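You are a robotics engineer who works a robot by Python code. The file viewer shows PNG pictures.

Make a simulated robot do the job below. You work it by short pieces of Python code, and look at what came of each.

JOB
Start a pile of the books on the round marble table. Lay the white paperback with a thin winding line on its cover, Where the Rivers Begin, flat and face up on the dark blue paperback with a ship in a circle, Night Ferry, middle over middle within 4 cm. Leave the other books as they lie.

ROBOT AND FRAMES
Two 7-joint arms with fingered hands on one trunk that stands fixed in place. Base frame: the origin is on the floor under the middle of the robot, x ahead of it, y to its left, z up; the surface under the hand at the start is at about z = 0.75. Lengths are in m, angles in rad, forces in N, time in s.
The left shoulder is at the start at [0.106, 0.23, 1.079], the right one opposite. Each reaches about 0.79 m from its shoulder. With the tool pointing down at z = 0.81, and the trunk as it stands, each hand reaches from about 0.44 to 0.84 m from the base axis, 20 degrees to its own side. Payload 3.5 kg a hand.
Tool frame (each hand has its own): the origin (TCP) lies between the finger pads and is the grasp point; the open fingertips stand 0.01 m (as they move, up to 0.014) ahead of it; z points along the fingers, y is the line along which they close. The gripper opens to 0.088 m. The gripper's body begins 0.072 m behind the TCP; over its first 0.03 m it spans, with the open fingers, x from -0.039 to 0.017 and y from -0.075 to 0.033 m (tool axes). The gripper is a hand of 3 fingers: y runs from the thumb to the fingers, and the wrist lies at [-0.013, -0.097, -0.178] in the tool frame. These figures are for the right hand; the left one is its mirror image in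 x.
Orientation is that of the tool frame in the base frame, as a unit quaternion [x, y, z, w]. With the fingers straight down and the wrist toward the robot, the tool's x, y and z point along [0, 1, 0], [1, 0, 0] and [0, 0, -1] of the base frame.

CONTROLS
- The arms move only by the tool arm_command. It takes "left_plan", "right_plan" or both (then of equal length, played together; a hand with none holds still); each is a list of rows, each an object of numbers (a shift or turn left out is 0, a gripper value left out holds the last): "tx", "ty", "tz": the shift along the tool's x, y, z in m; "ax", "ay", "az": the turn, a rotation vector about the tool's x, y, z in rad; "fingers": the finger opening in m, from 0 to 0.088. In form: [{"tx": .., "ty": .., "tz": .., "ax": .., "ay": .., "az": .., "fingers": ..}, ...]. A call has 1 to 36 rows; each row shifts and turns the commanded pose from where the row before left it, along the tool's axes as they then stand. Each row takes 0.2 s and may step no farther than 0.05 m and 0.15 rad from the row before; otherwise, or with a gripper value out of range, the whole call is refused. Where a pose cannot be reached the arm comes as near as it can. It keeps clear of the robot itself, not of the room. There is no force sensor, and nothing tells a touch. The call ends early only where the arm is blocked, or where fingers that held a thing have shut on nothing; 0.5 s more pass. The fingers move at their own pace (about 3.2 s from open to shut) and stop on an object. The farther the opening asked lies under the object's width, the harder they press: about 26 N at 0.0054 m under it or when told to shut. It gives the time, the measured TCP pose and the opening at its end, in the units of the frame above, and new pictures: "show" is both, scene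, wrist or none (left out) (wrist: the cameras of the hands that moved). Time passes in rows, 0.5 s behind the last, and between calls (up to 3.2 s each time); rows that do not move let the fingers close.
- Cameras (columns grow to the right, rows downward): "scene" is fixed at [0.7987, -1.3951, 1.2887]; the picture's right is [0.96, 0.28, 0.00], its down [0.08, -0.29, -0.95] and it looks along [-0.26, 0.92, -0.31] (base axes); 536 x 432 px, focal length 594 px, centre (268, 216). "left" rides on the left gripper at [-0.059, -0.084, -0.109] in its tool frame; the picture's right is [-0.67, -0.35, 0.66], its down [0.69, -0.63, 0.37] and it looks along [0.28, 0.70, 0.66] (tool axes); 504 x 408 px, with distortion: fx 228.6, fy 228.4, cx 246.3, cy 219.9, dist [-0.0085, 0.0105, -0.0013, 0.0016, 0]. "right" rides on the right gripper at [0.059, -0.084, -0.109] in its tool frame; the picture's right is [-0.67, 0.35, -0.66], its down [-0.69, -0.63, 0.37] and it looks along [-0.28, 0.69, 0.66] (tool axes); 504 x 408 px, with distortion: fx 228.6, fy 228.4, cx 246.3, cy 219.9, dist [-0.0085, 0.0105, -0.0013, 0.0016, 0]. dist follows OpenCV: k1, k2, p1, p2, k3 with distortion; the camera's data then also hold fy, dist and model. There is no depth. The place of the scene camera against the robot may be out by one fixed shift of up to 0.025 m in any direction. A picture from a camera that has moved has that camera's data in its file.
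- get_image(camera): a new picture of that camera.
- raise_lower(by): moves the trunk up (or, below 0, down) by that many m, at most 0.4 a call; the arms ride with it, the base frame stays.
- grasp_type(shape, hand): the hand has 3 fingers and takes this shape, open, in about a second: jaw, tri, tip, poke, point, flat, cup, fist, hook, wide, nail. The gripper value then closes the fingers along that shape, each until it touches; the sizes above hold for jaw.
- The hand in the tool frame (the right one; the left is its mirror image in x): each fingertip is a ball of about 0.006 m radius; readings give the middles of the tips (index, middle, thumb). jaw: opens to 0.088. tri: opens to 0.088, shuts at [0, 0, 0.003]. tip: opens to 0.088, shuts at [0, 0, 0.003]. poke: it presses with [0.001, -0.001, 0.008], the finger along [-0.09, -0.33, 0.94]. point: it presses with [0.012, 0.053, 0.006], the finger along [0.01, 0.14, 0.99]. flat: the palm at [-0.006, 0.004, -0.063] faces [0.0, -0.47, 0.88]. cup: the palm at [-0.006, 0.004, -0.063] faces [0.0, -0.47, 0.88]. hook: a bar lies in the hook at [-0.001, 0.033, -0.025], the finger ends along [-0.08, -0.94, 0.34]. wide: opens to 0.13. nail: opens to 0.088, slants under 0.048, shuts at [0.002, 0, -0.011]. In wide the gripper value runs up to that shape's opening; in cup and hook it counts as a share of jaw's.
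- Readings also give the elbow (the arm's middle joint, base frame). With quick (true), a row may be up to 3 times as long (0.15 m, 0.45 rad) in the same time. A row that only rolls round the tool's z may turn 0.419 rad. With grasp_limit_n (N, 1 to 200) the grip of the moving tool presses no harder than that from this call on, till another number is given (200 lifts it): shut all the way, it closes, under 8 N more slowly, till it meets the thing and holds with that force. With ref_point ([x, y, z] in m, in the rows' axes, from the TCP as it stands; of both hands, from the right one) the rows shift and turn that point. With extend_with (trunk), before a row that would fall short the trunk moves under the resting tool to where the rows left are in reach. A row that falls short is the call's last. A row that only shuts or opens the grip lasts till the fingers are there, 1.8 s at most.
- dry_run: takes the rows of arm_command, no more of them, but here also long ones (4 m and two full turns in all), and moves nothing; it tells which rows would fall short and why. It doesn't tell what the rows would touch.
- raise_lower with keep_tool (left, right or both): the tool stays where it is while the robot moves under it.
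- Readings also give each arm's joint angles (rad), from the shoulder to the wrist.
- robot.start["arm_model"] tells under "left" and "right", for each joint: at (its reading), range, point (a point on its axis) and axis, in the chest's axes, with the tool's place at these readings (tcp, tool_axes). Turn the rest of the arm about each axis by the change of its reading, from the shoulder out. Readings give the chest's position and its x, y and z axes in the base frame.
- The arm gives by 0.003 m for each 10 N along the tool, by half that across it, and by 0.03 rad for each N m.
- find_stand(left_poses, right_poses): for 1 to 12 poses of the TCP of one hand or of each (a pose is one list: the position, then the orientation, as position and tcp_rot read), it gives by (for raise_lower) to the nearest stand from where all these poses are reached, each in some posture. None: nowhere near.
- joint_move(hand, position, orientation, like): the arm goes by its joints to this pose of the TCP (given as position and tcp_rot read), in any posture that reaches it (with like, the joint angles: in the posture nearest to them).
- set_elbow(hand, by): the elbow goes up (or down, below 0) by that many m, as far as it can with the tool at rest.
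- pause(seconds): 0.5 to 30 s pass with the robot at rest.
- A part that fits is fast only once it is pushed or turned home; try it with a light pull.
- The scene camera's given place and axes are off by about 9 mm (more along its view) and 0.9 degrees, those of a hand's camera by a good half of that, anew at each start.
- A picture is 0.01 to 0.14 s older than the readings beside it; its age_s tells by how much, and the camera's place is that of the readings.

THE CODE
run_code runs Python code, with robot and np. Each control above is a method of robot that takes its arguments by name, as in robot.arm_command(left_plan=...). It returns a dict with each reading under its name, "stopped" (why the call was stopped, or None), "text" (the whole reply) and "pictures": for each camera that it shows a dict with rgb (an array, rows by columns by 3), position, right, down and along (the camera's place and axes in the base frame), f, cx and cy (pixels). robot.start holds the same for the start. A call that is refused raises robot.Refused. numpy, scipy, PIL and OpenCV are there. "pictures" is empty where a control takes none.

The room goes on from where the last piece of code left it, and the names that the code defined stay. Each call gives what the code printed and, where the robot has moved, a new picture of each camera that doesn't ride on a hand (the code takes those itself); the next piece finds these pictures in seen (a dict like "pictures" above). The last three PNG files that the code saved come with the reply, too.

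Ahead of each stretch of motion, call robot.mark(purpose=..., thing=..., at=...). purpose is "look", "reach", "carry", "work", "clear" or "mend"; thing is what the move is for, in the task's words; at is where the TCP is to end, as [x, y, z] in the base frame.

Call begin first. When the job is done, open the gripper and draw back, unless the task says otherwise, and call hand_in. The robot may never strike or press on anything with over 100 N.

Request:
begin()

```text
The code runs in /workdir/runs/start0.
time: 0.0
left_position: [0.3406, -0.0375, 1.0036]
left_tcp_rot: [0.707, 0.707, 0.001, -0.001]
left_finger_gap: 0.0877
left_shape: jaw
left_fingertips: [[-0.0054, 0.0494, 0.0016], [0.0094, 0.0498, 0.0032], [0.0005, -0.0503, 0.0002]]
left_joint angles: [2.505, 0.644, -1.445, 2.26, 2.157, -1.801, 2.721]
left_elbow: [0.3347, 0.2285, 1.2764]
right_position: [0.3527, -0.4526, 1.0163]
right_tcp_rot: [0.707, 0.707, -0.001, -0.001]
right_finger_gap: 0.0878
right_shape: jaw
right_fingertips: [[0.005, 0.0492, 0.0015], [-0.0088, 0.0495, 0.003], [0.0003, -0.0507, 0.0011]]
right_joint angles: [-0.705, 1.382, 1.431, 2.203, 2.157, -1.644, 0.845]
right_elbow: [0.0033, -0.5322, 1.0701]
trunk travel left (down, up): [-0.142, 0.313]
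chest position: [0.0497, -0.003, 1.0624]
chest axes: [[0.9663, 0.0001, -0.2573], [0.0004, 1.0, 0.0018], [0.2573, -0.0018, 0.9663]]
at 0 s; pictures: scene
```

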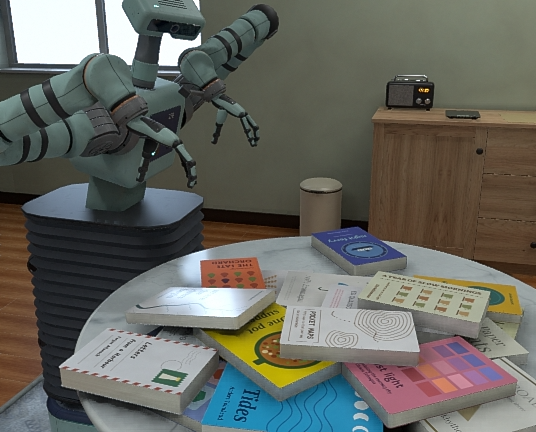

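```python
from PIL import Image
import json
def save(p,name,s=2,box=None):
    im=Image.fromarray(np.asarray(p['rgb']).astype(np.uint8))
    if box: im=im.crop(box)
    im=im.resize((int(im.width*s),int(im.height*s)),Image.LANCZOS); im.save(name)
print({k:v for k,v in robot.start.items() if k not in('pictures',)})
P={}
for c in ['scene','left','right']:
    r=robot.get_image(camera=c)
    P[c]=r['pictures'][c]
    print(c,{k:v for k,v in P[c].items() if k!='rgb'})
    save(P[c],c+'.png',2.5)
```

```text
{'stopped': None, 'text': 'time: 0.0\nleft_position: [0.3406, -0.0375, 1.0036]\nleft_tcp_rot: [0.707, 0.707, 0.001, -0.001]\nleft_finger_gap: 0.0877\nleft_shape: jaw\nleft_fingertips: [[-0.0054, 0.0494, 0.0016], [0.0094, 0.0498, 0.0032], [0.0005, -0.0503, 0.0002]]\nleft_joint angles: [2.505, 0.644, -1.445, 2.26, 2.157, -1.801, 2.721]\nleft_elbow: [0.3347, 0.2285, 1.2764]\nright_position: [0.3527, -0.4526, 1.0163]\nright_tcp_rot: [0.707, 0.707, -0.001, -0.001]\nright_finger_gap: 0.0878\nright_shape: jaw\nright_fingertips: [[0.005, 0.0492, 0.0015], [-0.0088, 0.0495, 0.003], [0.0003, -0.0507, 0.0011]]\nright_joint angles: [-0.705, 1.382, 1.431, 2.203, 2.157, -1.644, 0.845]\nright_elbow: [0.0033, -0.5322, 1.0701]\ntrunk travel left (down, up): [-0.142, 0.313]\nchest position: [0.0497, -0.003, 1.0624]\nchest axes: [[0.9663, 0.0001, -0.2573], [0.0004, 1.0, 0.0018], [0.2573, -0.0018, 0.9663]]', 'time': 0.0, 'left_position': [0.3406, -0.0375, 1.0036], 'left_tcp_rot': [0.707, 0.707, 0.001, -0.001], 'left_finger_gap': 0.0877, 'left_shape': 'jaw', 'left_fingertips': [[-0.0054, 0.0494, 0.0016], [0.0094, 0.0498, 0.0032], [0.0005, -0.0503, 0.0002]], 'left_joint angles': [2.505, 0.644, -1.445, 2.26, 2.157, -1.801, 2.721], 'left_elbow': [0.3347, 0.2285, 1.2764], 'right_position': [0.3527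, -0.4526, 1.0163], 'right_tcp_rot': [0.707, 0.707, -0.001, -0.001], 'right_finger_gap': 0.0878, 'right_shape': 'jaw', 'right_fingertips': [[0.005, 0.0492, 0.0015], [-0.0088, 0.0495, 0.003], [0.0003, -0.0507, 0.0011]], 'right_joint angles': [-0.705, 1.382, 1.431, 2.203, 2.157, -1.644, 0.845], 'right_elbow': [0.0033, -0.5322, 1.0701], 'trunk travel left (down, up)': [-0.142, 0.313], 'chest position': [0.0497, -0.003, 1.0624], 'chest axes': [[0.9663, 0.0001, -0.2573], [0.0004, 1.0, 0.0018], [0.2573, -0.0018, 0.9663]], 'arm_model': {'left': {'at': [2.50455, 0.64455, -1.44496, 2.25933, 2.15758, -1.8017, 2.72114], 'range': [[-1.15192, 2.96706], [-0.40143, 2.56563], [-2.56563, 2.56563], [0.03491, 2.51327], [-2.86234, 2.86234], [-2.86234, 2.86234], [-3.00197, 3.00197]], 'point': [[0.0384, 0.1749, -0.0045], [0.0502, 0.2317, 0.0298], [0.1006, 0.2408, 0.1042], [0.221, 0.2332, 0.2795], [0.2097, 0.1412, 0.2548], [0.1555, -0.0204, 0.1612], [0.1988, -0.0205, 0.1274]], 'axis': [[0.0003, -0.9559, -0.2939], [-0.8054, -0.1744, 0.5664], [-0.5577, -0.1003, -0.8239], [0.8242, 0.0502, -0.564], [0.2788, 0.831, 0.4814], [-0.6111, 0.7911, 0.0274], [-0.788, 0.0022, 0.6157]], 'slides': [False, False, False, False, False, False, False], 'tcp': [0.2951, -0.0335, 0.0146], 'tool_axes': [[0.0008, 1.0, -0.0026], [0.9659, -0.0001, 0.2588], [0.2588, -0.0027, -0.9659]]}, 'right': {'at': [-0.70424, 1.3816, 1.4303, 2.20243, 2.15688, -1.6441, 0.84544], 'range': [[-1.15192, 2.96706], [-0.40143, 2.56563], [-2.56563, 2.56563], [0.03491, 2.51327], [-2.86234, 2.86234], [-2.86234, 2.86234], [-3.00197, 3.00197]], 'point': [[0.0382, -0.1711, -0.0039], [0.0253, -0.2371, 0.0007], [-0.0022, -0.3229, -0.0065], [-0.047, -0.5308, -0.0035], [0.0233, -0.5265, 0.0616], [0.1635, -0.4605, 0.179], [0.2068, -0.4606, 0.1451]], 'axis':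 [[-0.0012, -0.9548, 0.2972], [-0.7636, 0.1928, 0.6163], [-0.3045, -0.9491, -0.0803], [-0.6763, 0.156, 0.7199], [0.7211, 0.3398, 0.6038], [0.7931, -0.5739, 0.2042], [0.7877, -0.0023, -0.6161]], 'slides': [False, False, False, False, False, False, False], 'tcp': [0.303, -0.4483, 0.0321], 'tool_axes': [[0.0002, 1.0, -0.0035], [0.9661, 0.0007, 0.2583], [0.2583, -0.0034, -0.9661]]}}}
scene {'position': array([ 0.7987, -1.3951,  1.2887]), 'right': array([0.9614, 0.2753, 0.    ]), 'down': array([ 0.0841, -0.2939, -0.9521]), 'along': array([-0.2621,  0.9153, -0.3057]), 'f': 593.5, 'cx': 268.0, 'cy': 216.0, 'age_s': 0.051}
left {'position': array([ 0.2584, -0.0959,  1.1121]), 'right': array([-0.3491, -0.67  , -0.6551]), 'down': array([-0.6305,  0.6852, -0.3647]), 'along': array([ 0.6932,  0.2858, -0.6617]), 'f': 228.6, 'cx': 246.3, 'cy': 219.9, 'fy': 228.4, 'dist': array([-0.0085,  0.0105, -0.0013,  0.0016,  0.    ]), 'model': 'radial', 'age_s': 0.022}
right {'position': array([ 0.2688, -0.3938,  1.1277]), 'right': array([ 0.3488, -0.6705,  0.6548]), 'down': array([-0.6299, -0.685 , -0.366 ]), 'along': array([ 0.694 , -0.2847, -0.6613]), 'f': 228.6, 'cx': 246.3, 'cy': 219.9, 'fy': 228.4, 'dist': array([-0.0085,  0.0105, -0.0013,  0.0016,  0.    ]), 'model': 'radial', 'age_s': 0.052}
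at 0 s; pictures: scene.png, left.png, right.png
```

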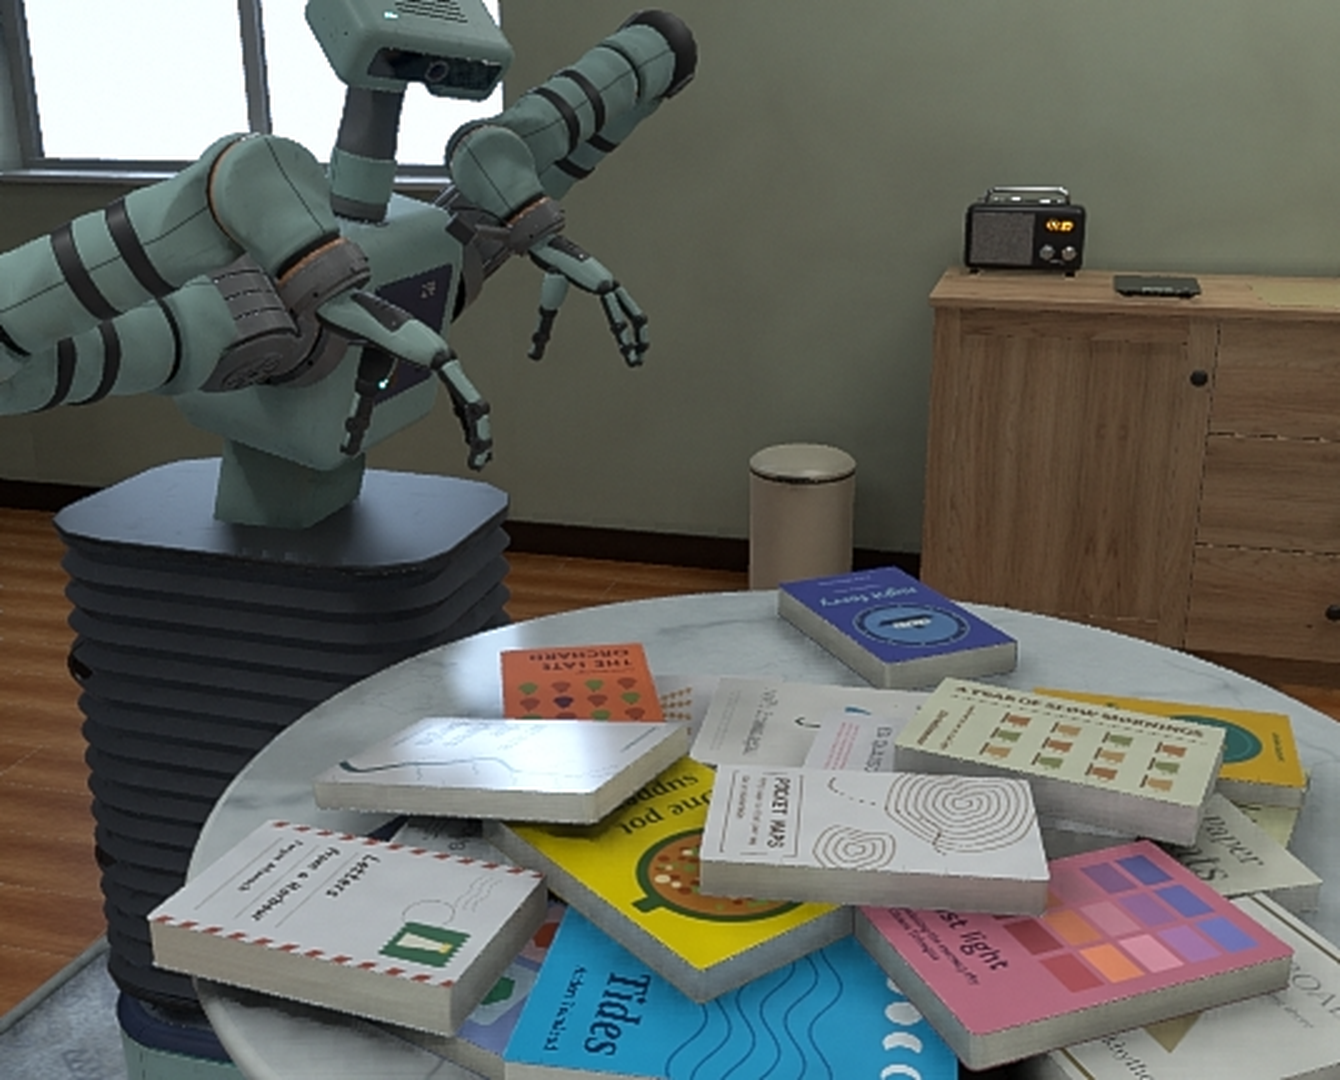

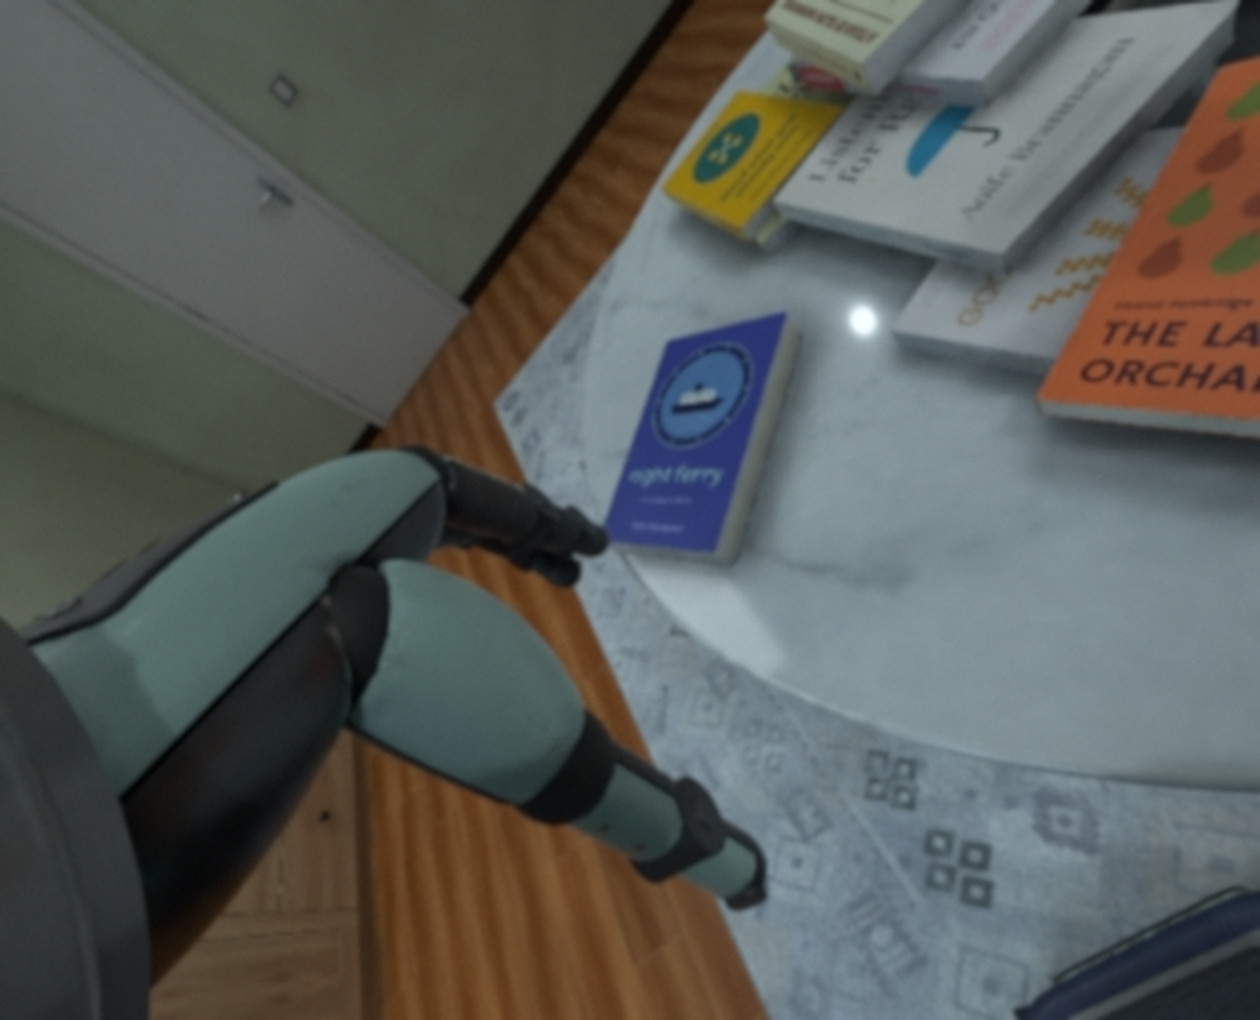

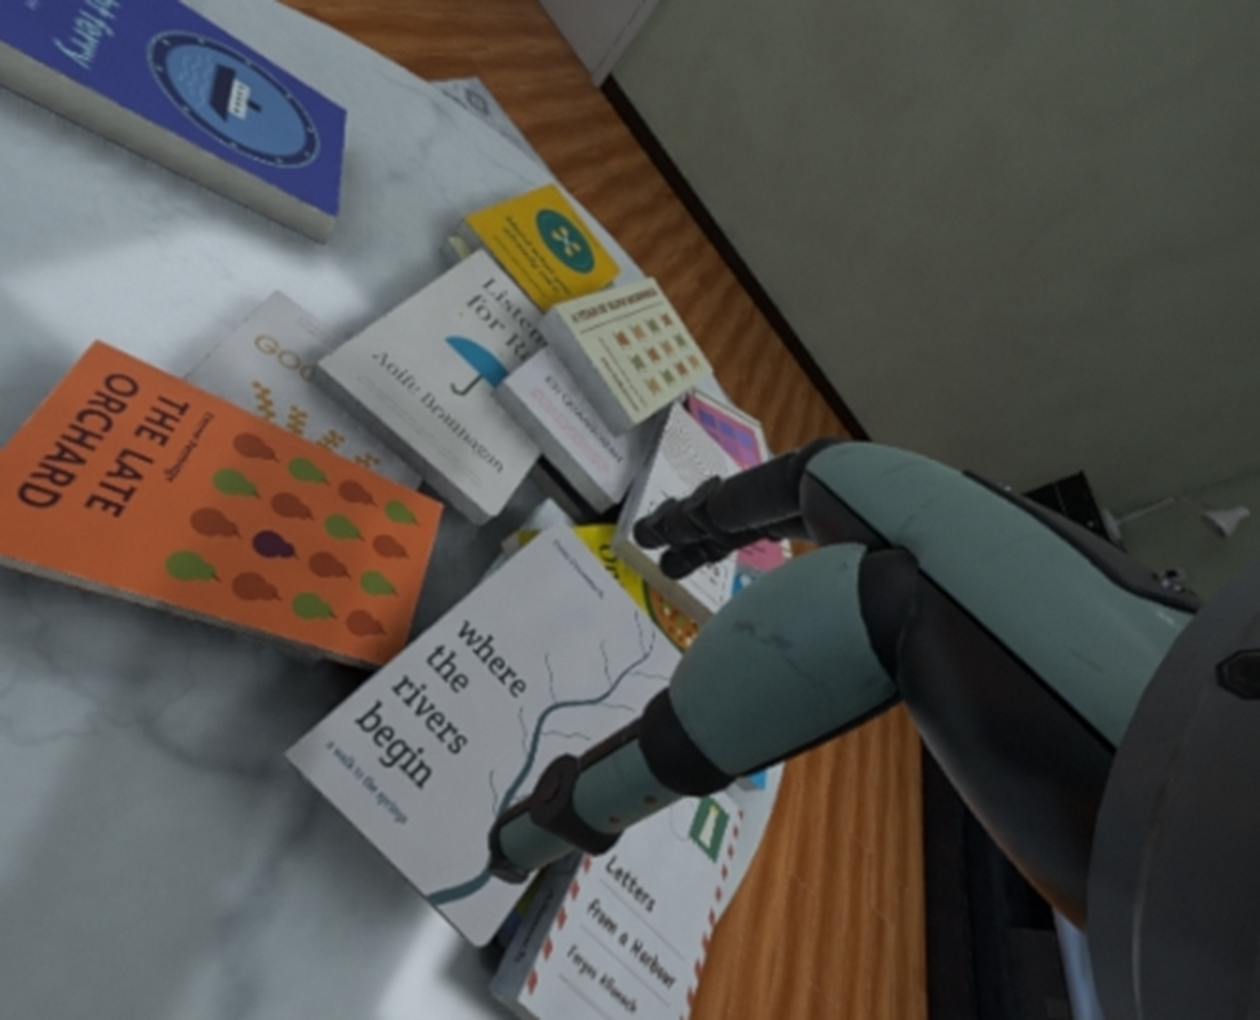

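```python
from PIL import ImageDraw
import cv2
def avg(c,n=6):
    ps=[robot.get_image(camera=c)['pictures'][c] for _ in range(n)]
    p=dict(ps[-1]); p['rgb']=np.mean([q['rgb'].astype(float) for q in ps],0).round().astype(np.uint8); return p
def zoom(p,name,box,s=6,step=10,pts=None,lines=None):
    im=Image.fromarray(p['rgb']).crop(box); im=im.resize((im.width*s,im.height*s),Image.BICUBIC)
    d=ImageDraw.Draw(im)
    f=lambda u,v:((u-box[0]+.5)*s,(v-box[1]+.5)*s)
    for x in range((box[0]+step-1)//step*step,box[2],step):
        X=f(x,0)[0]; d.line([X,0,X,8],fill='red'); d.text((X+2,8),str(x),fill='red')
        for y in range((box[1]+step-1)//step*step,box[3],step):
            Y=f(0,y)[1]; d.point([X,Y],fill='red');d.point([X+1,Y],fill='red')
    for y in range((box[1]+step-1)//step*step,box[3],step):
        Y=f(0,y)[1]; d.line([0,Y,8,Y],fill='red'); d.text((10,Y-5),str(y),fill='red')
    if pts is not None:
        for u,v in pts:
            X,Y=f(u,v); d.ellipse([X-3,Y-3,X+3,Y+3],outline='lime')
    if lines is not None:
        for a,b in lines: d.line([*f(*a),*f(*b)],fill='lime')
    im.save(name)
P0={c:avg(c) for c in ['scene','left','right']}
zoom(P0['scene'],'a.png',(110,250,300,350),7)
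zoom(P0['right'],'b.png',(100,190,310,408),5)
zoom(P0['scene'],'c.png',(295,210,425,290),9)
```

```text
at 0 s; pictures: a.png, b.png, c.png
```

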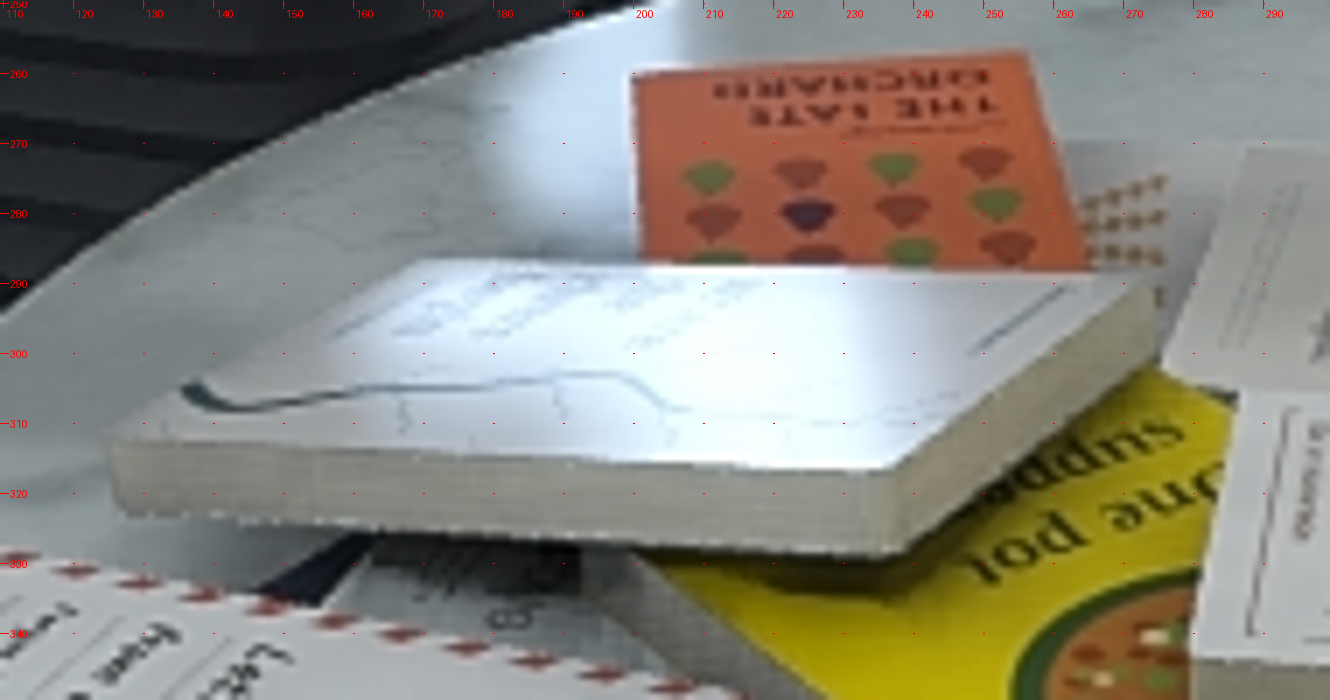

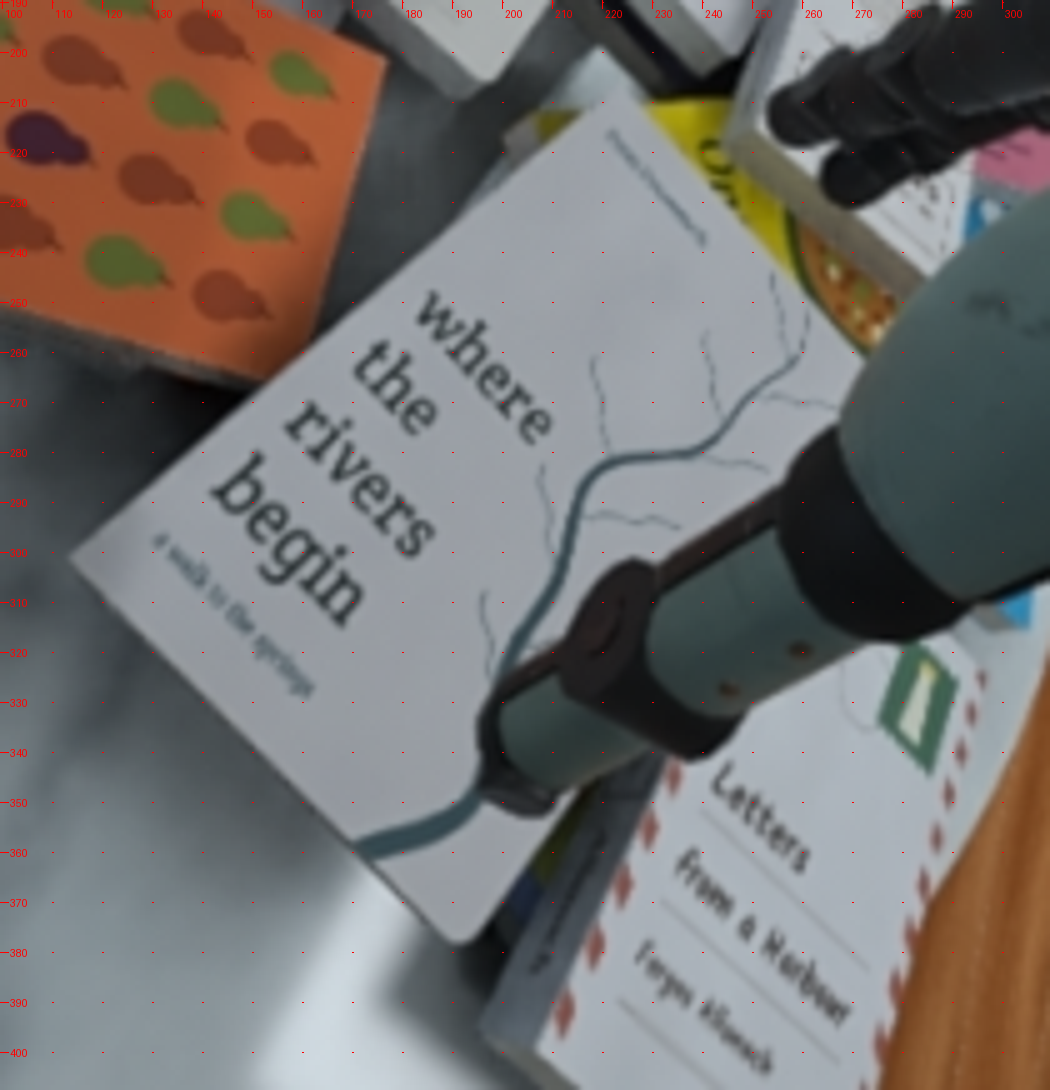

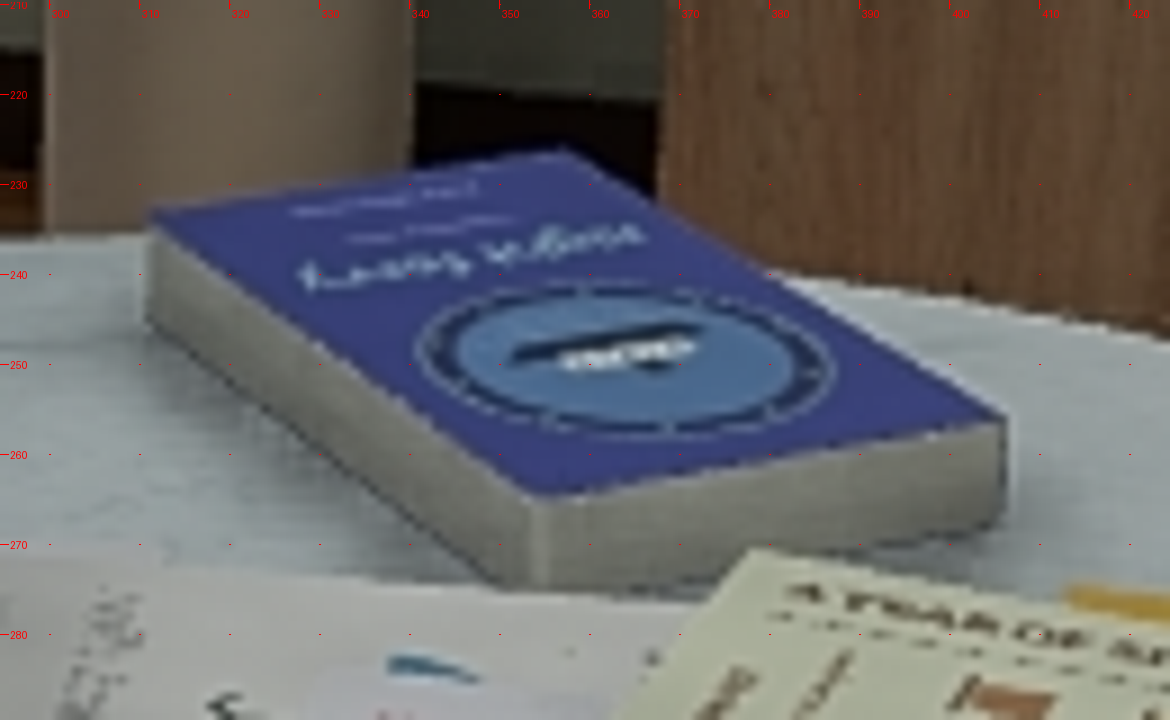

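```python
zoom(P0['left'],'a.png',(225,110,345,240),8)
zoom(P0['right'],'b.png',(0,0,230,230),5)
zoom(P0['left'],'c.png',(250,0,504,190),5)
```

```text
at 0 s; pictures: a.png, b.png, c.png
```

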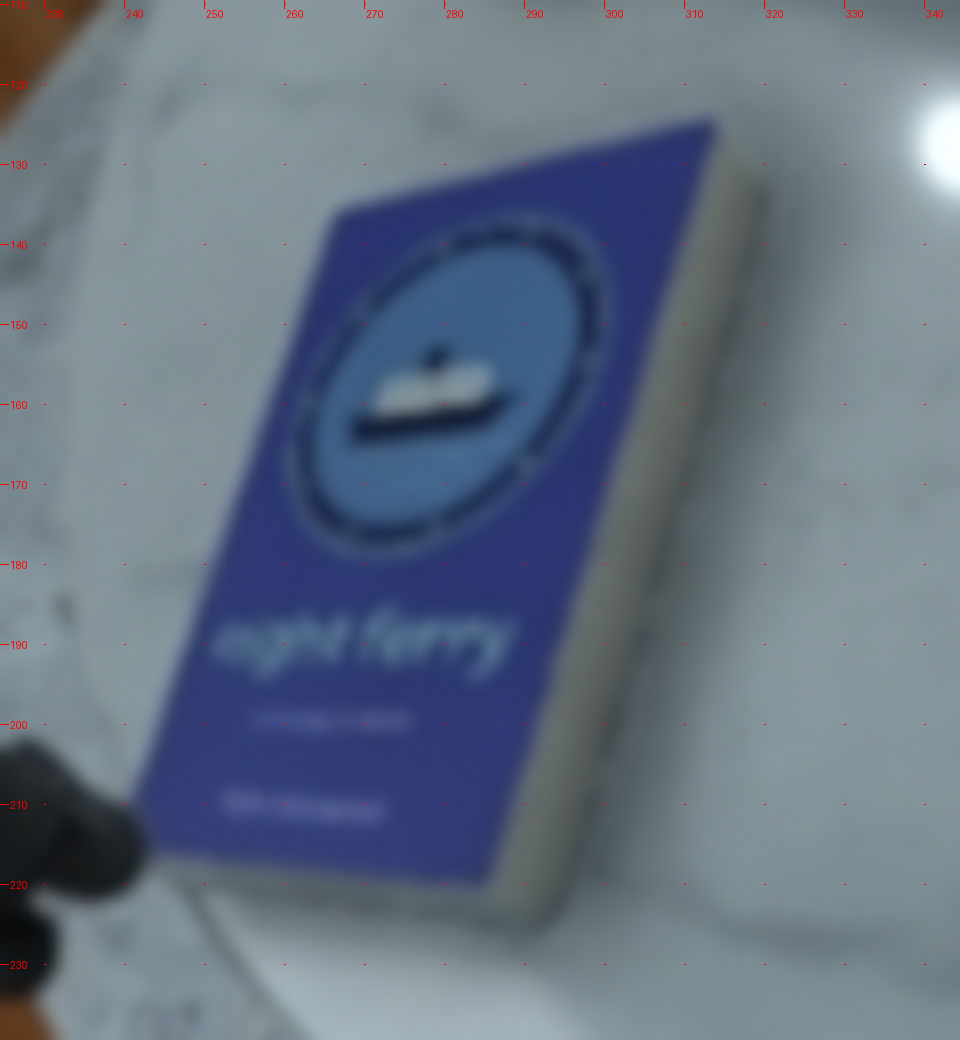

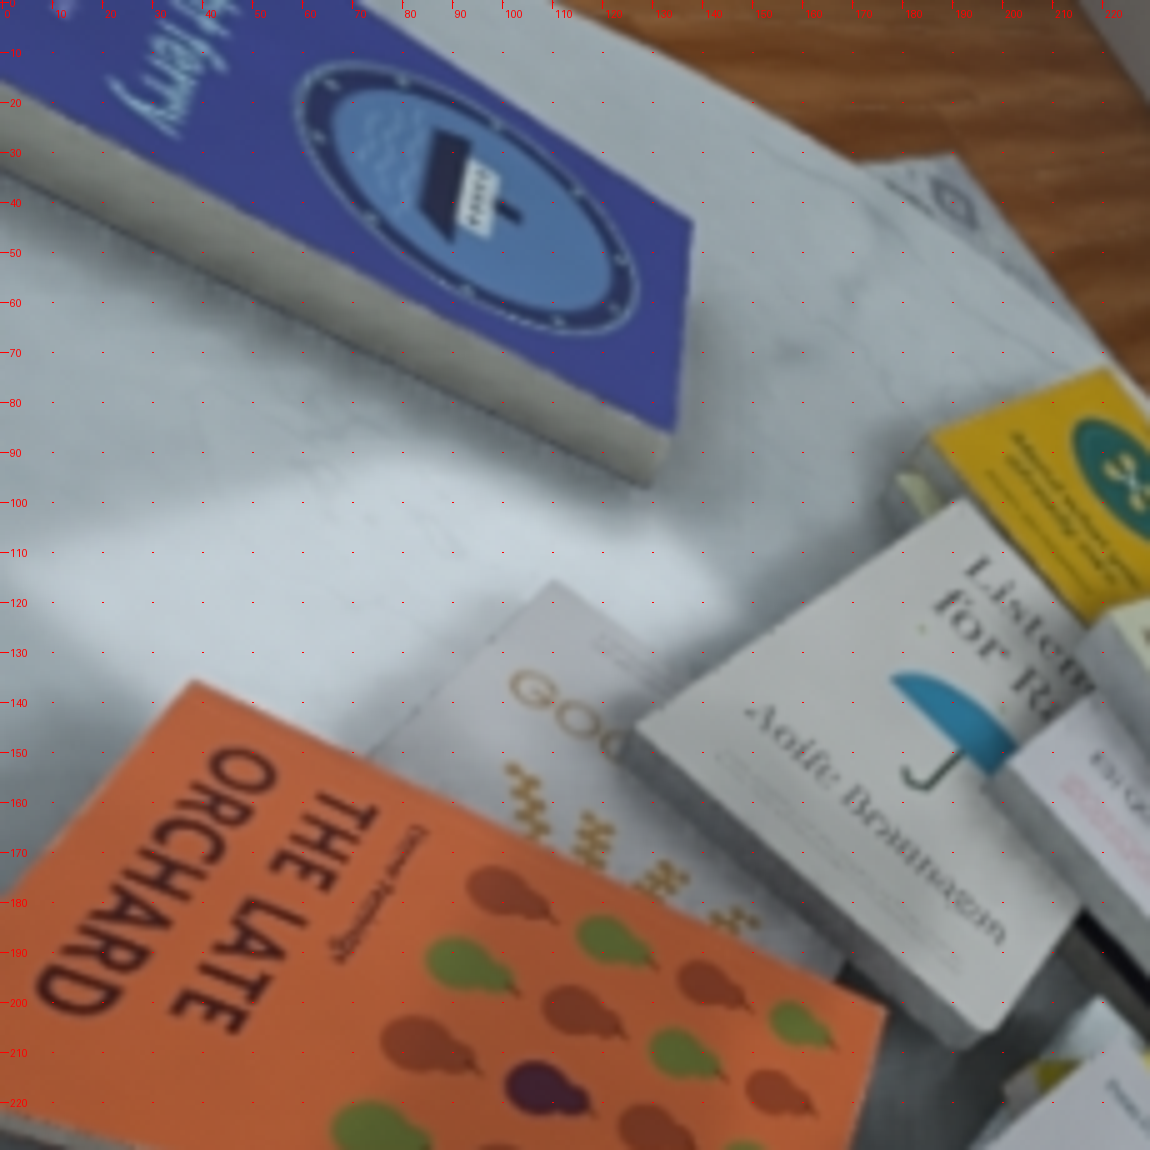

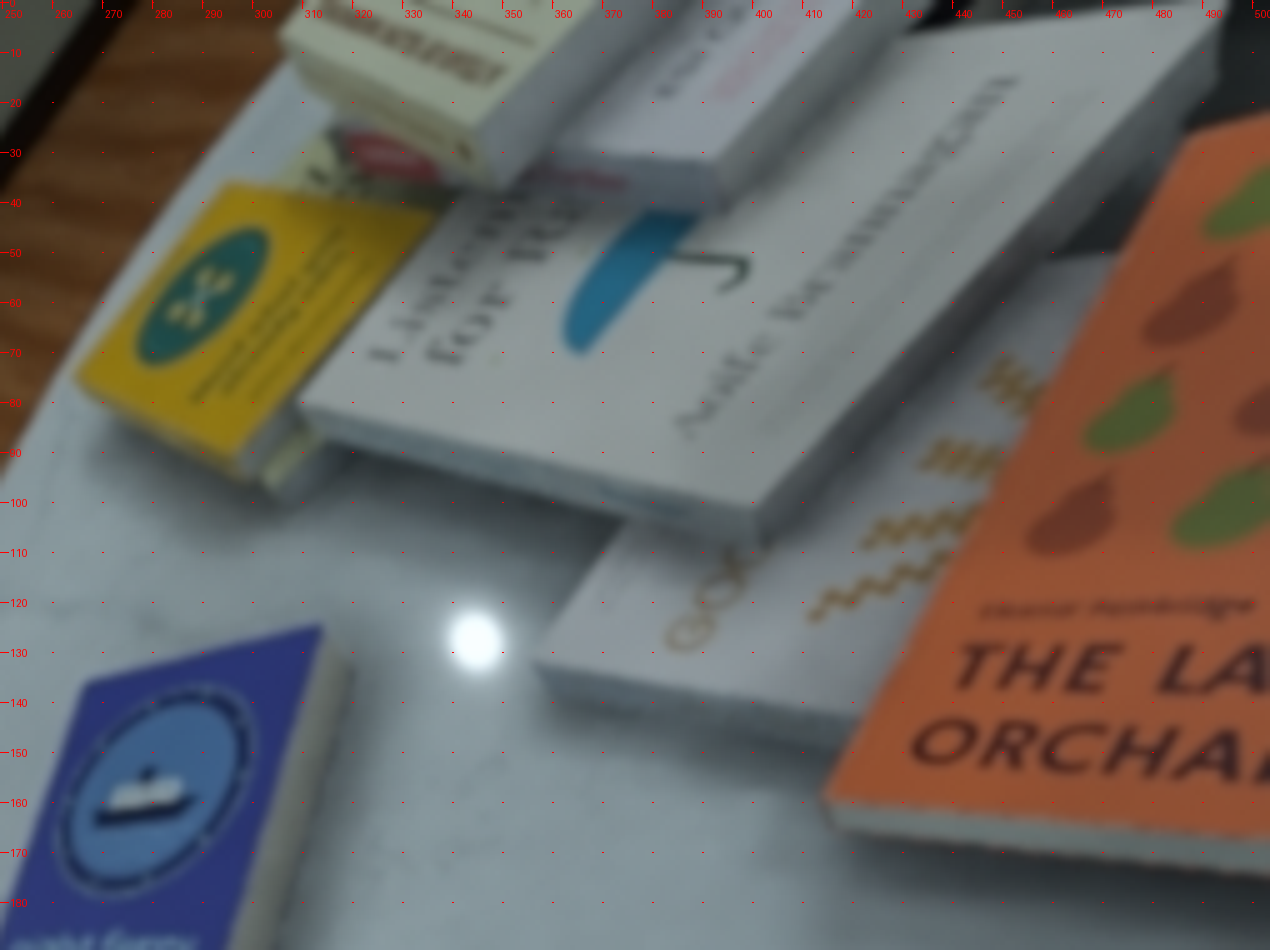

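```python
from scipy.spatial.transform import Rotation as Rot
from scipy.optimize import least_squares
def cam(p,d=None):
    R=np.array([p['right'],p['down'],p['along']],float); U,_,V=np.linalg.svd(R); R=U@V
    t=np.array(p['position'],float)
    if d is not None:
        t=t+R.T@d[:3]; R=Rot.from_rotvec(d[3:6]).as_matrix()@R
    K=np.array([[p['f'],0,p['cx']],[0,p.get('fy',p['f']),p['cy']],[0,0,1]]); D=np.array(p.get('dist',np.zeros(5)),float)
    return R,t,K,D
def proj(p,X,d=None):
    R,t,K,D=cam(p,d); X=np.atleast_2d(np.array(X,float))
    return cv2.projectPoints((X-t)@R.T,np.zeros(3),np.zeros(3),K,D)[0].reshape(-1,2)
def ray(p,uv,d=None):
    R,t,K,D=cam(p,d); n=cv2.undistortPoints(np.array([[uv]],float),K,D).ravel()
    v=R.T@np.array([n[0],n[1],1]); return t,v/np.linalg.norm(v)
def onz(p,uv,z,d=None):
    t,v=ray(p,uv,d); return t+v*(z-t[2])/v[2]
def tri(rs):
    A=sum(np.eye(3)-np.outer(v,v) for t,v in rs); b=sum((np.eye(3)-np.outer(v,v))@t for t,v in rs)
    X=np.linalg.solve(A,b); return X,[np.linalg.norm(np.cross(X-t,v)) for t,v in rs]
def tips(r,h):
    return np.array(r[h+'_position'])+Rot.from_quat(r[h+'_tcp_rot']).apply(np.array(r[h+'_fingertips']))
S=robot.start
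np.set_printoptions(precision=4,suppress=True)
ts=np.vstack([tips(S,'left'),tips(S,'right')])
print(proj(P0['scene'],ts)); print(proj(P0['left'],ts[:3]),proj(P0['right'],ts[3:]))
zoom(P0['scene'],'a.png',(125,110,275,200),9,pts=proj(P0['scene'],ts))
zoom(P0['left'],'b.png',(190,180,330,380),6,pts=proj(P0['left'],ts[:3]))
zoom(P0['right'],'c.png',(180,180,320,380),6,pts=proj(P0['right'],ts[3:]))
```

```text
[[259.4381 150.2018]
 [261.3506 149.6723]
 [221.411  146.9487]
 [200.1385 187.3463]
 [197.3411 190.1454]
 [147.8546 183.6936]]
[[234.4177 211.6112]
 [223.6037 224.7837]
 [288.8141 342.8649]] [[256.9339 212.8835]
 [266.8523 225.0298]
 [200.9387 340.1583]]
at 0 s; pictures: a.png, b.png, c.png
```

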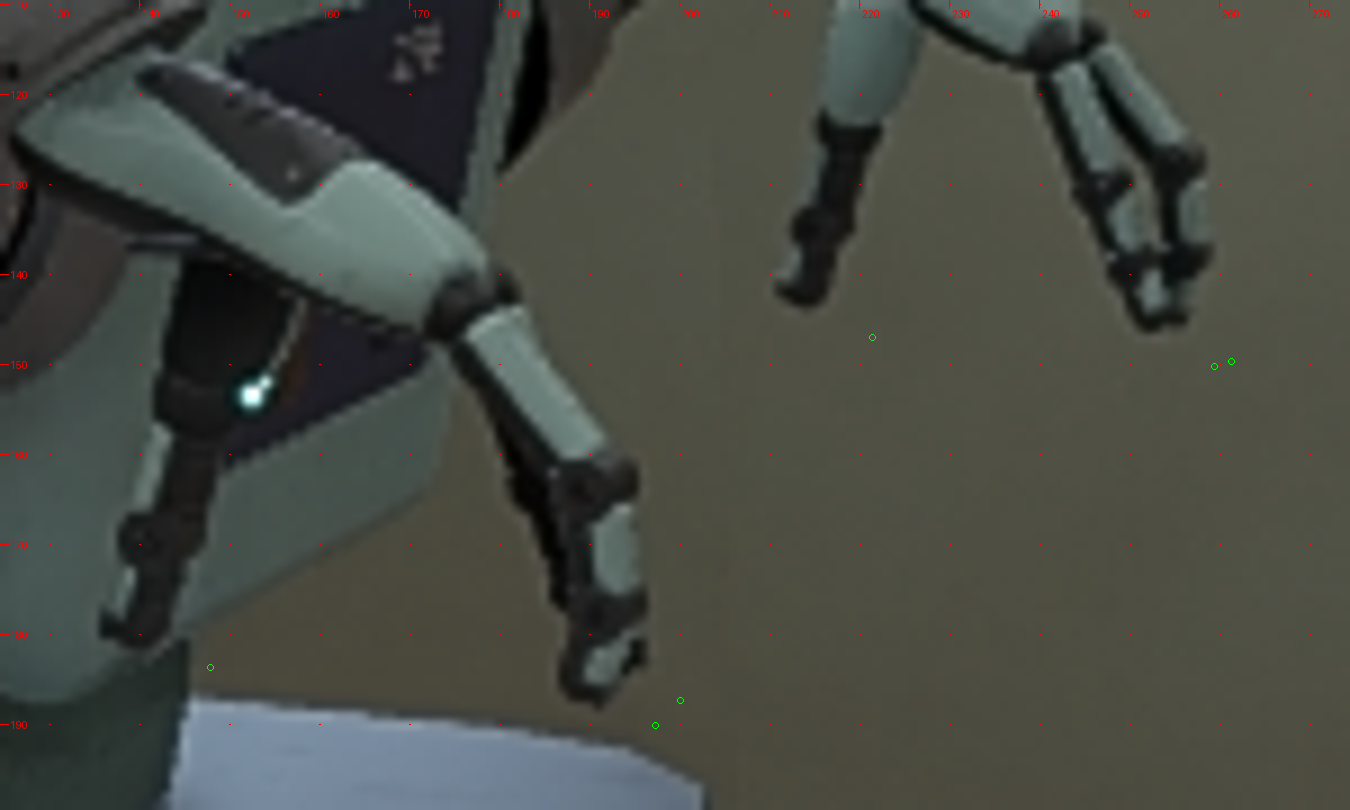

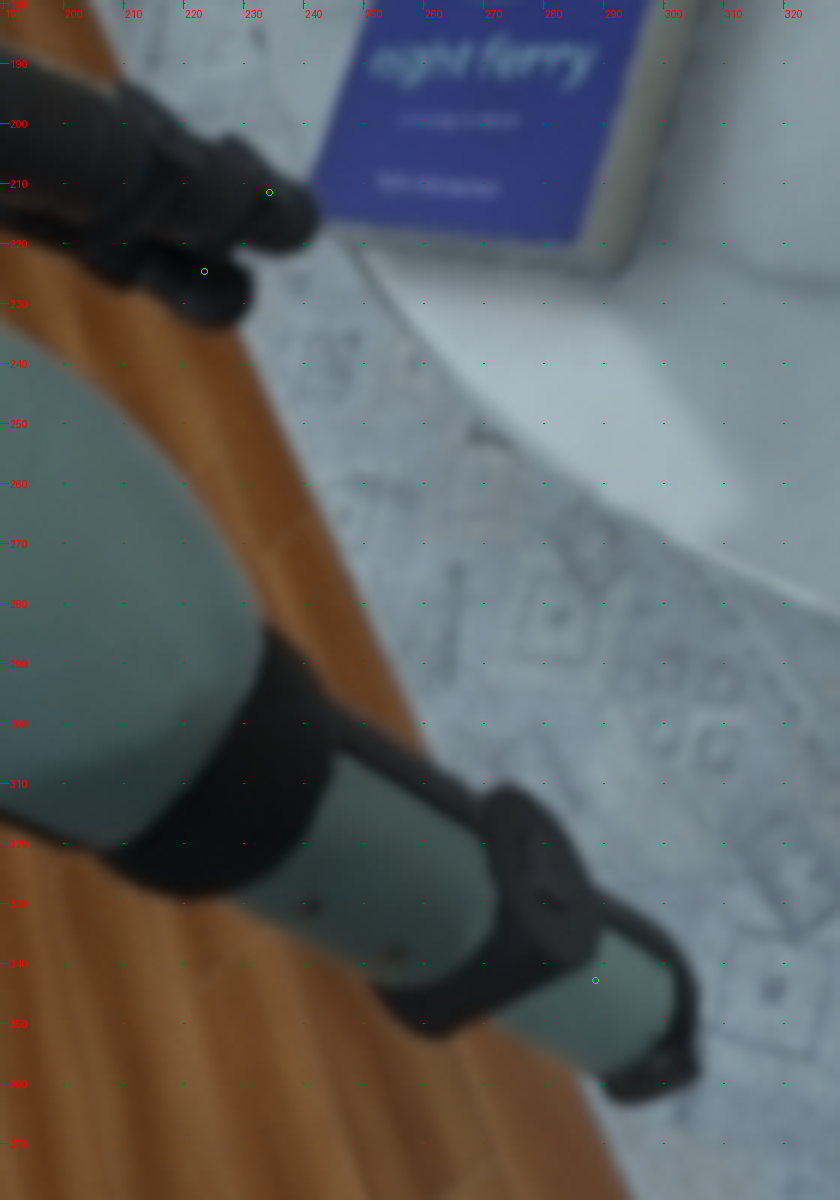

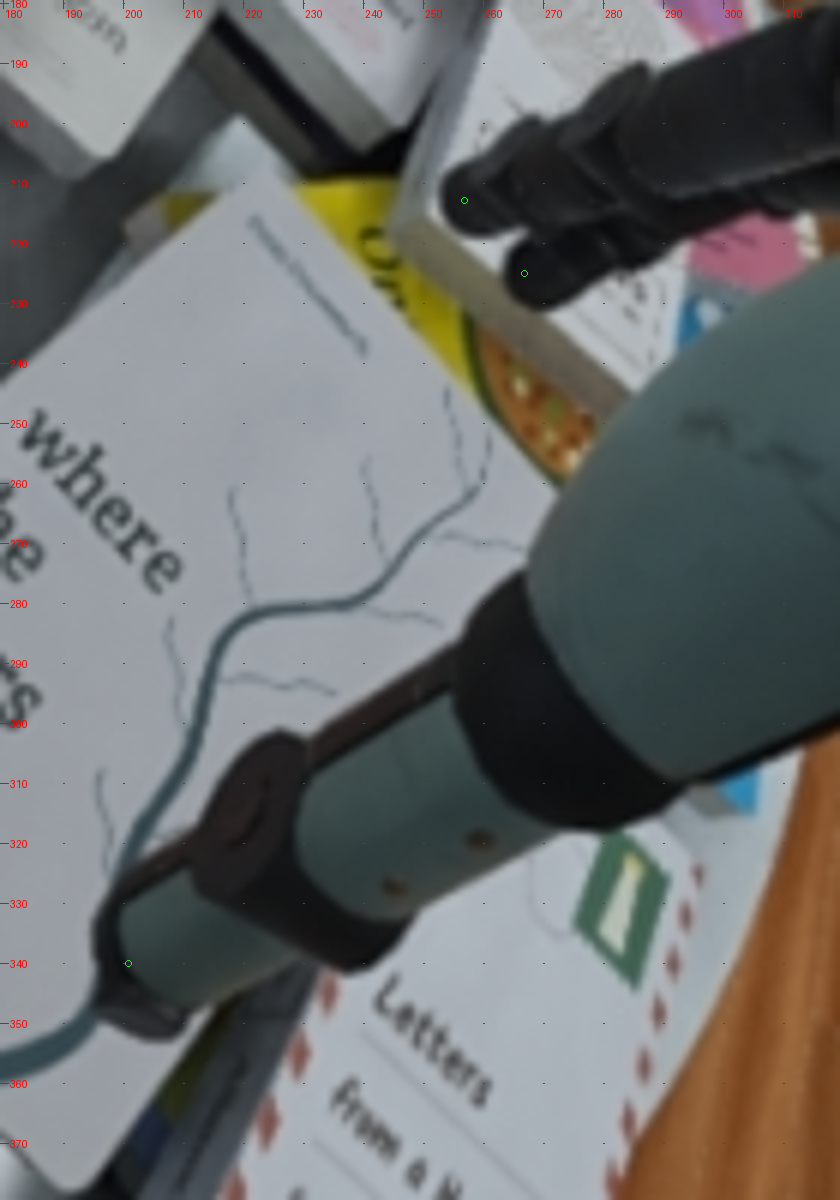

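```python
obs={ # name: {view:(u,v)}
'R_BL':{'scene':(168,286.3),'right':(113,300.8)},
'R_TL':{'scene':(274.5,288.6),'right':(222.7,206.5)},
'R_BR':{'scene':(124,311.8),'right':(191.5,380.5)},
'R_riv':{'scene':(136.3,304.7),'right':(171.8,359.8)},
'R_j1':{'scene':(188.5,303.3),'right':(214,292.5)},
'N_TL':{'scene':(406.5,255.8),'right':(138.3,43.6),'left':(266.3,135.8)},
'N_TR':{'scene':(354,265.3),'right':(134.3,86.5),'left':(314.3,123.8)},
'N_BR':{'scene':(310,233),'left':(285.5,220.3)},
'N_BL':{'scene':(357.5,225.7),'left':(239,215.8)},
'N_BRb':{'scene':(310.5,244.8),'left':(292.5,225.5)},
'N_TRb':{'right':(130,97.6),'left':(320,132)},
'N_fun':{'scene':(357,250.3),'right':(101.5,42),'left':(279,154)},
'O_1':{'scene':(256,256.6),'right':(38.2,135.2),'left':(414,159.3)},
'O_p':{'scene':(224.8,280),'right':(107,217)},
'O_g':{'scene':(252,278.3),'right':(121.5,187.5),'left':(475.5,82.3)},
'O_b':{'scene':(250.3,272.4),'right':(99.5,177.7),'left':(463.8,103.3)},
'G_1':{'right':(110.3,115.3),'left':(355.8,131.5)},
'L_1':{'scene':(287.6,270.4),'right':(126.5,144.3),'left':(400.5,101.3)},
'L_2':{'scene':(275,302),'right':(197.3,206.8),'left':(494,-1)},
'Y_1':{'right':(185.3,86),'left':(296,90.5)},
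'Y_2':{'right':(220.7,72.7),'left':(264,75)},
}
known=[('scene',ts[0],(252,143.8),.7),('scene',ts[1],(254,143.2),.7),('scene',ts[2],(213.9,141),.7),('scene',ts[4],(189.8,184.5),.7),('scene',ts[5],(140,178.3),.7),
('left',ts[0],(235.8,215.3),1.5),('left',ts[1],(225,227.5),1.5),('left',ts[2],(294,346),3),
('right',ts[3],(259.4,212.4),1.5),('right',ts[4],(269.8,224.5),1.5),('right',ts[5],(206,336),3)]
V=dict(P0); camof={'scene':0,'left':1,'right':2}
def BA(show=True):
    names=list(obs)
    X0=np.array([tri([ray(V[c],uv) for c,uv in obs[n].items()])[0] for n in names])
    def res(x):
        d=x[:18].reshape(3,6); X=x[18:].reshape(-1,3); r=[]
        r+=list(d[0]/np.array([.014,.014,.018,.012,.012,.012]))
        for k in(1,2): r+=list(d[k]/np.array([.003,.003,.004,.007,.007,.007]))
        for n,Xi in zip(names,X):
            for c,uv in obs[n].items(): r+=list((proj(V[c],Xi,d[camof[c]])[0]-uv)/.7)
        for c,Xi,uv,s in known: r+=list((proj(V[c],Xi,d[camof[c]])[0]-uv)/s)
        zs=np.array([X[names.index(n)][2] for n in['N_TL','N_TR','N_BR','N_BL','N_fun']]); r+=list((zs-zs.mean())/.001)
        return np.array(r)
    s=least_squares(res,np.r_[np.zeros(18),X0.ravel()],loss='soft_l1',x_scale=.01)
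    d=s.x[:18].reshape(3,6); X=dict(zip(names,s.x[18:].reshape(-1,3)))
    if show:
        print(d,s.cost)
        for n in names: print(n,X[n],[np.round(np.linalg.norm(proj(V[c],X[n],d[camof[c]])[0]-uv),1) for c,uv in obs[n].items()])
    return d,X
D,X=BA()
for a,b in[('R_BL','R_TL'),('R_BL','R_BR'),('N_TL','N_TR'),('N_TL','N_BL'),('N_BL','N_BR'),('N_TR','N_BR')]: print(a,b,X[b]-X[a],np.linalg.norm(X[a]-X[b]))
```

```text
[[-0.0012 -0.0005  0.0069  0.0102 -0.0125 -0.005 ]
 [-0.0014 -0.0016 -0.0006 -0.0031 -0.0009 -0.0071]
 [-0.0024  0.0009 -0.0012 -0.0009 -0.0011  0.01  ]] 25.395990416145438
R_BL [ 0.3398 -0.4326  0.7983] [np.float64(2.1), np.float64(0.5)]
R_TL [ 0.5553 -0.4649  0.8339] [np.float64(0.5), np.float64(0.5)]
R_BR [ 0.316  -0.5727  0.8106] [np.float64(0.9), np.float64(0.4)]
R_riv [ 0.3226 -0.5362  0.8071] [np.float64(0.4), np.float64(0.2)]
R_j1 [ 0.422  -0.5363  0.823 ] [np.float64(0.1), np.float64(0.1)]
N_TL [ 0.7702 -0.1124  0.7805] [np.float64(0.4), np.float64(0.3), np.float64(0.3)]
N_TR [ 0.6634 -0.1933  0.7803] [np.float64(0.6), np.float64(0.2), np.float64(0.0)]
N_BR [ 0.532  -0.0229  0.7808] [np.float64(0.2), np.float64(0.1)]
N_BL [0.6389 0.0584 0.7808] [np.float64(0.8), np.float64(0.7)]
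N_BRb [ 0.5345 -0.0214  0.7501] [np.float64(0.4), np.float64(0.3)]
N_TRb [ 0.6651 -0.1935  0.7505] [np.float64(0.4), np.float64(0.4)]
N_fun [ 0.6784 -0.1024  0.7814] [np.float64(8.6), np.float64(0.5), np.float64(0.8)]
O_1 [ 0.4489 -0.218   0.7851] [np.float64(0.5), np.float64(0.2), np.float64(0.4)]
O_p [ 0.4228 -0.3508  0.7853] [np.float64(0.2), np.float64(0.2)]
O_g [ 0.4734 -0.3307  0.7863] [np.float64(0.2), np.float64(0.3), np.float64(0.2)]
O_b [ 0.4612 -0.3025  0.7865] [np.float64(0.4), np.float64(0.5), np.float64(0.4)]
G_1 [ 0.5755 -0.2206  0.7699] [np.float64(0.0), np.float64(0.0)]
L_1 [ 0.5368 -0.2812  0.7898] [np.float64(0.2), np.float64(0.6), np.float64(0.4)]
L_2 [ 0.5491 -0.4346  0.7919] [np.float64(0.4), np.float64(1.4), np.float64(0.2)]
Y_1 [ 0.7849 -0.2324  0.7908] [np.float64(0.1), np.float64(0.1)]
Y_2 [ 0.9751 -0.2346  0.7899] [np.float64(0.0), np.float64(0.0)]
R_BL R_TL [ 0.2154 -0.0322  0.0356] 0.2207360085707625
R_BL R_BR [-0.0238 -0.1401  0.0124] 0.1426331878876898
N_TL N_TR [-0.1068 -0.0809 -0.0002] 0.1339902014411132
N_TL N_BL [-0.1313  0.1708  0.0003] 0.2154515352004162
N_BL N_BR [-0.1069 -0.0814  0.    ] 0.1343424314558308
N_TR N_BR [-0.1314  0.1704  0.0005] 0.21518121014463074
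at 0 s; pictures: none, as the robot has not moved
```

```python
def gam(p,g=.6):
    q=dict(p); q['rgb']=(255*(p['rgb']/255.)**g).astype(np.uint8); return q
P0={c:avg(c,12) for c in ['scene','left','right']}
zoom(gam(P0['scene']),'a.png',(50,275,300,432),6)
zoom(gam(P0['right']),'b.png',(140,310,260,408),11)
zoom(gam(P0['right']),'c.png',(0,180,260,408),5)
```

```text
at 0 s; pictures: a.png, b.png, c.png
```

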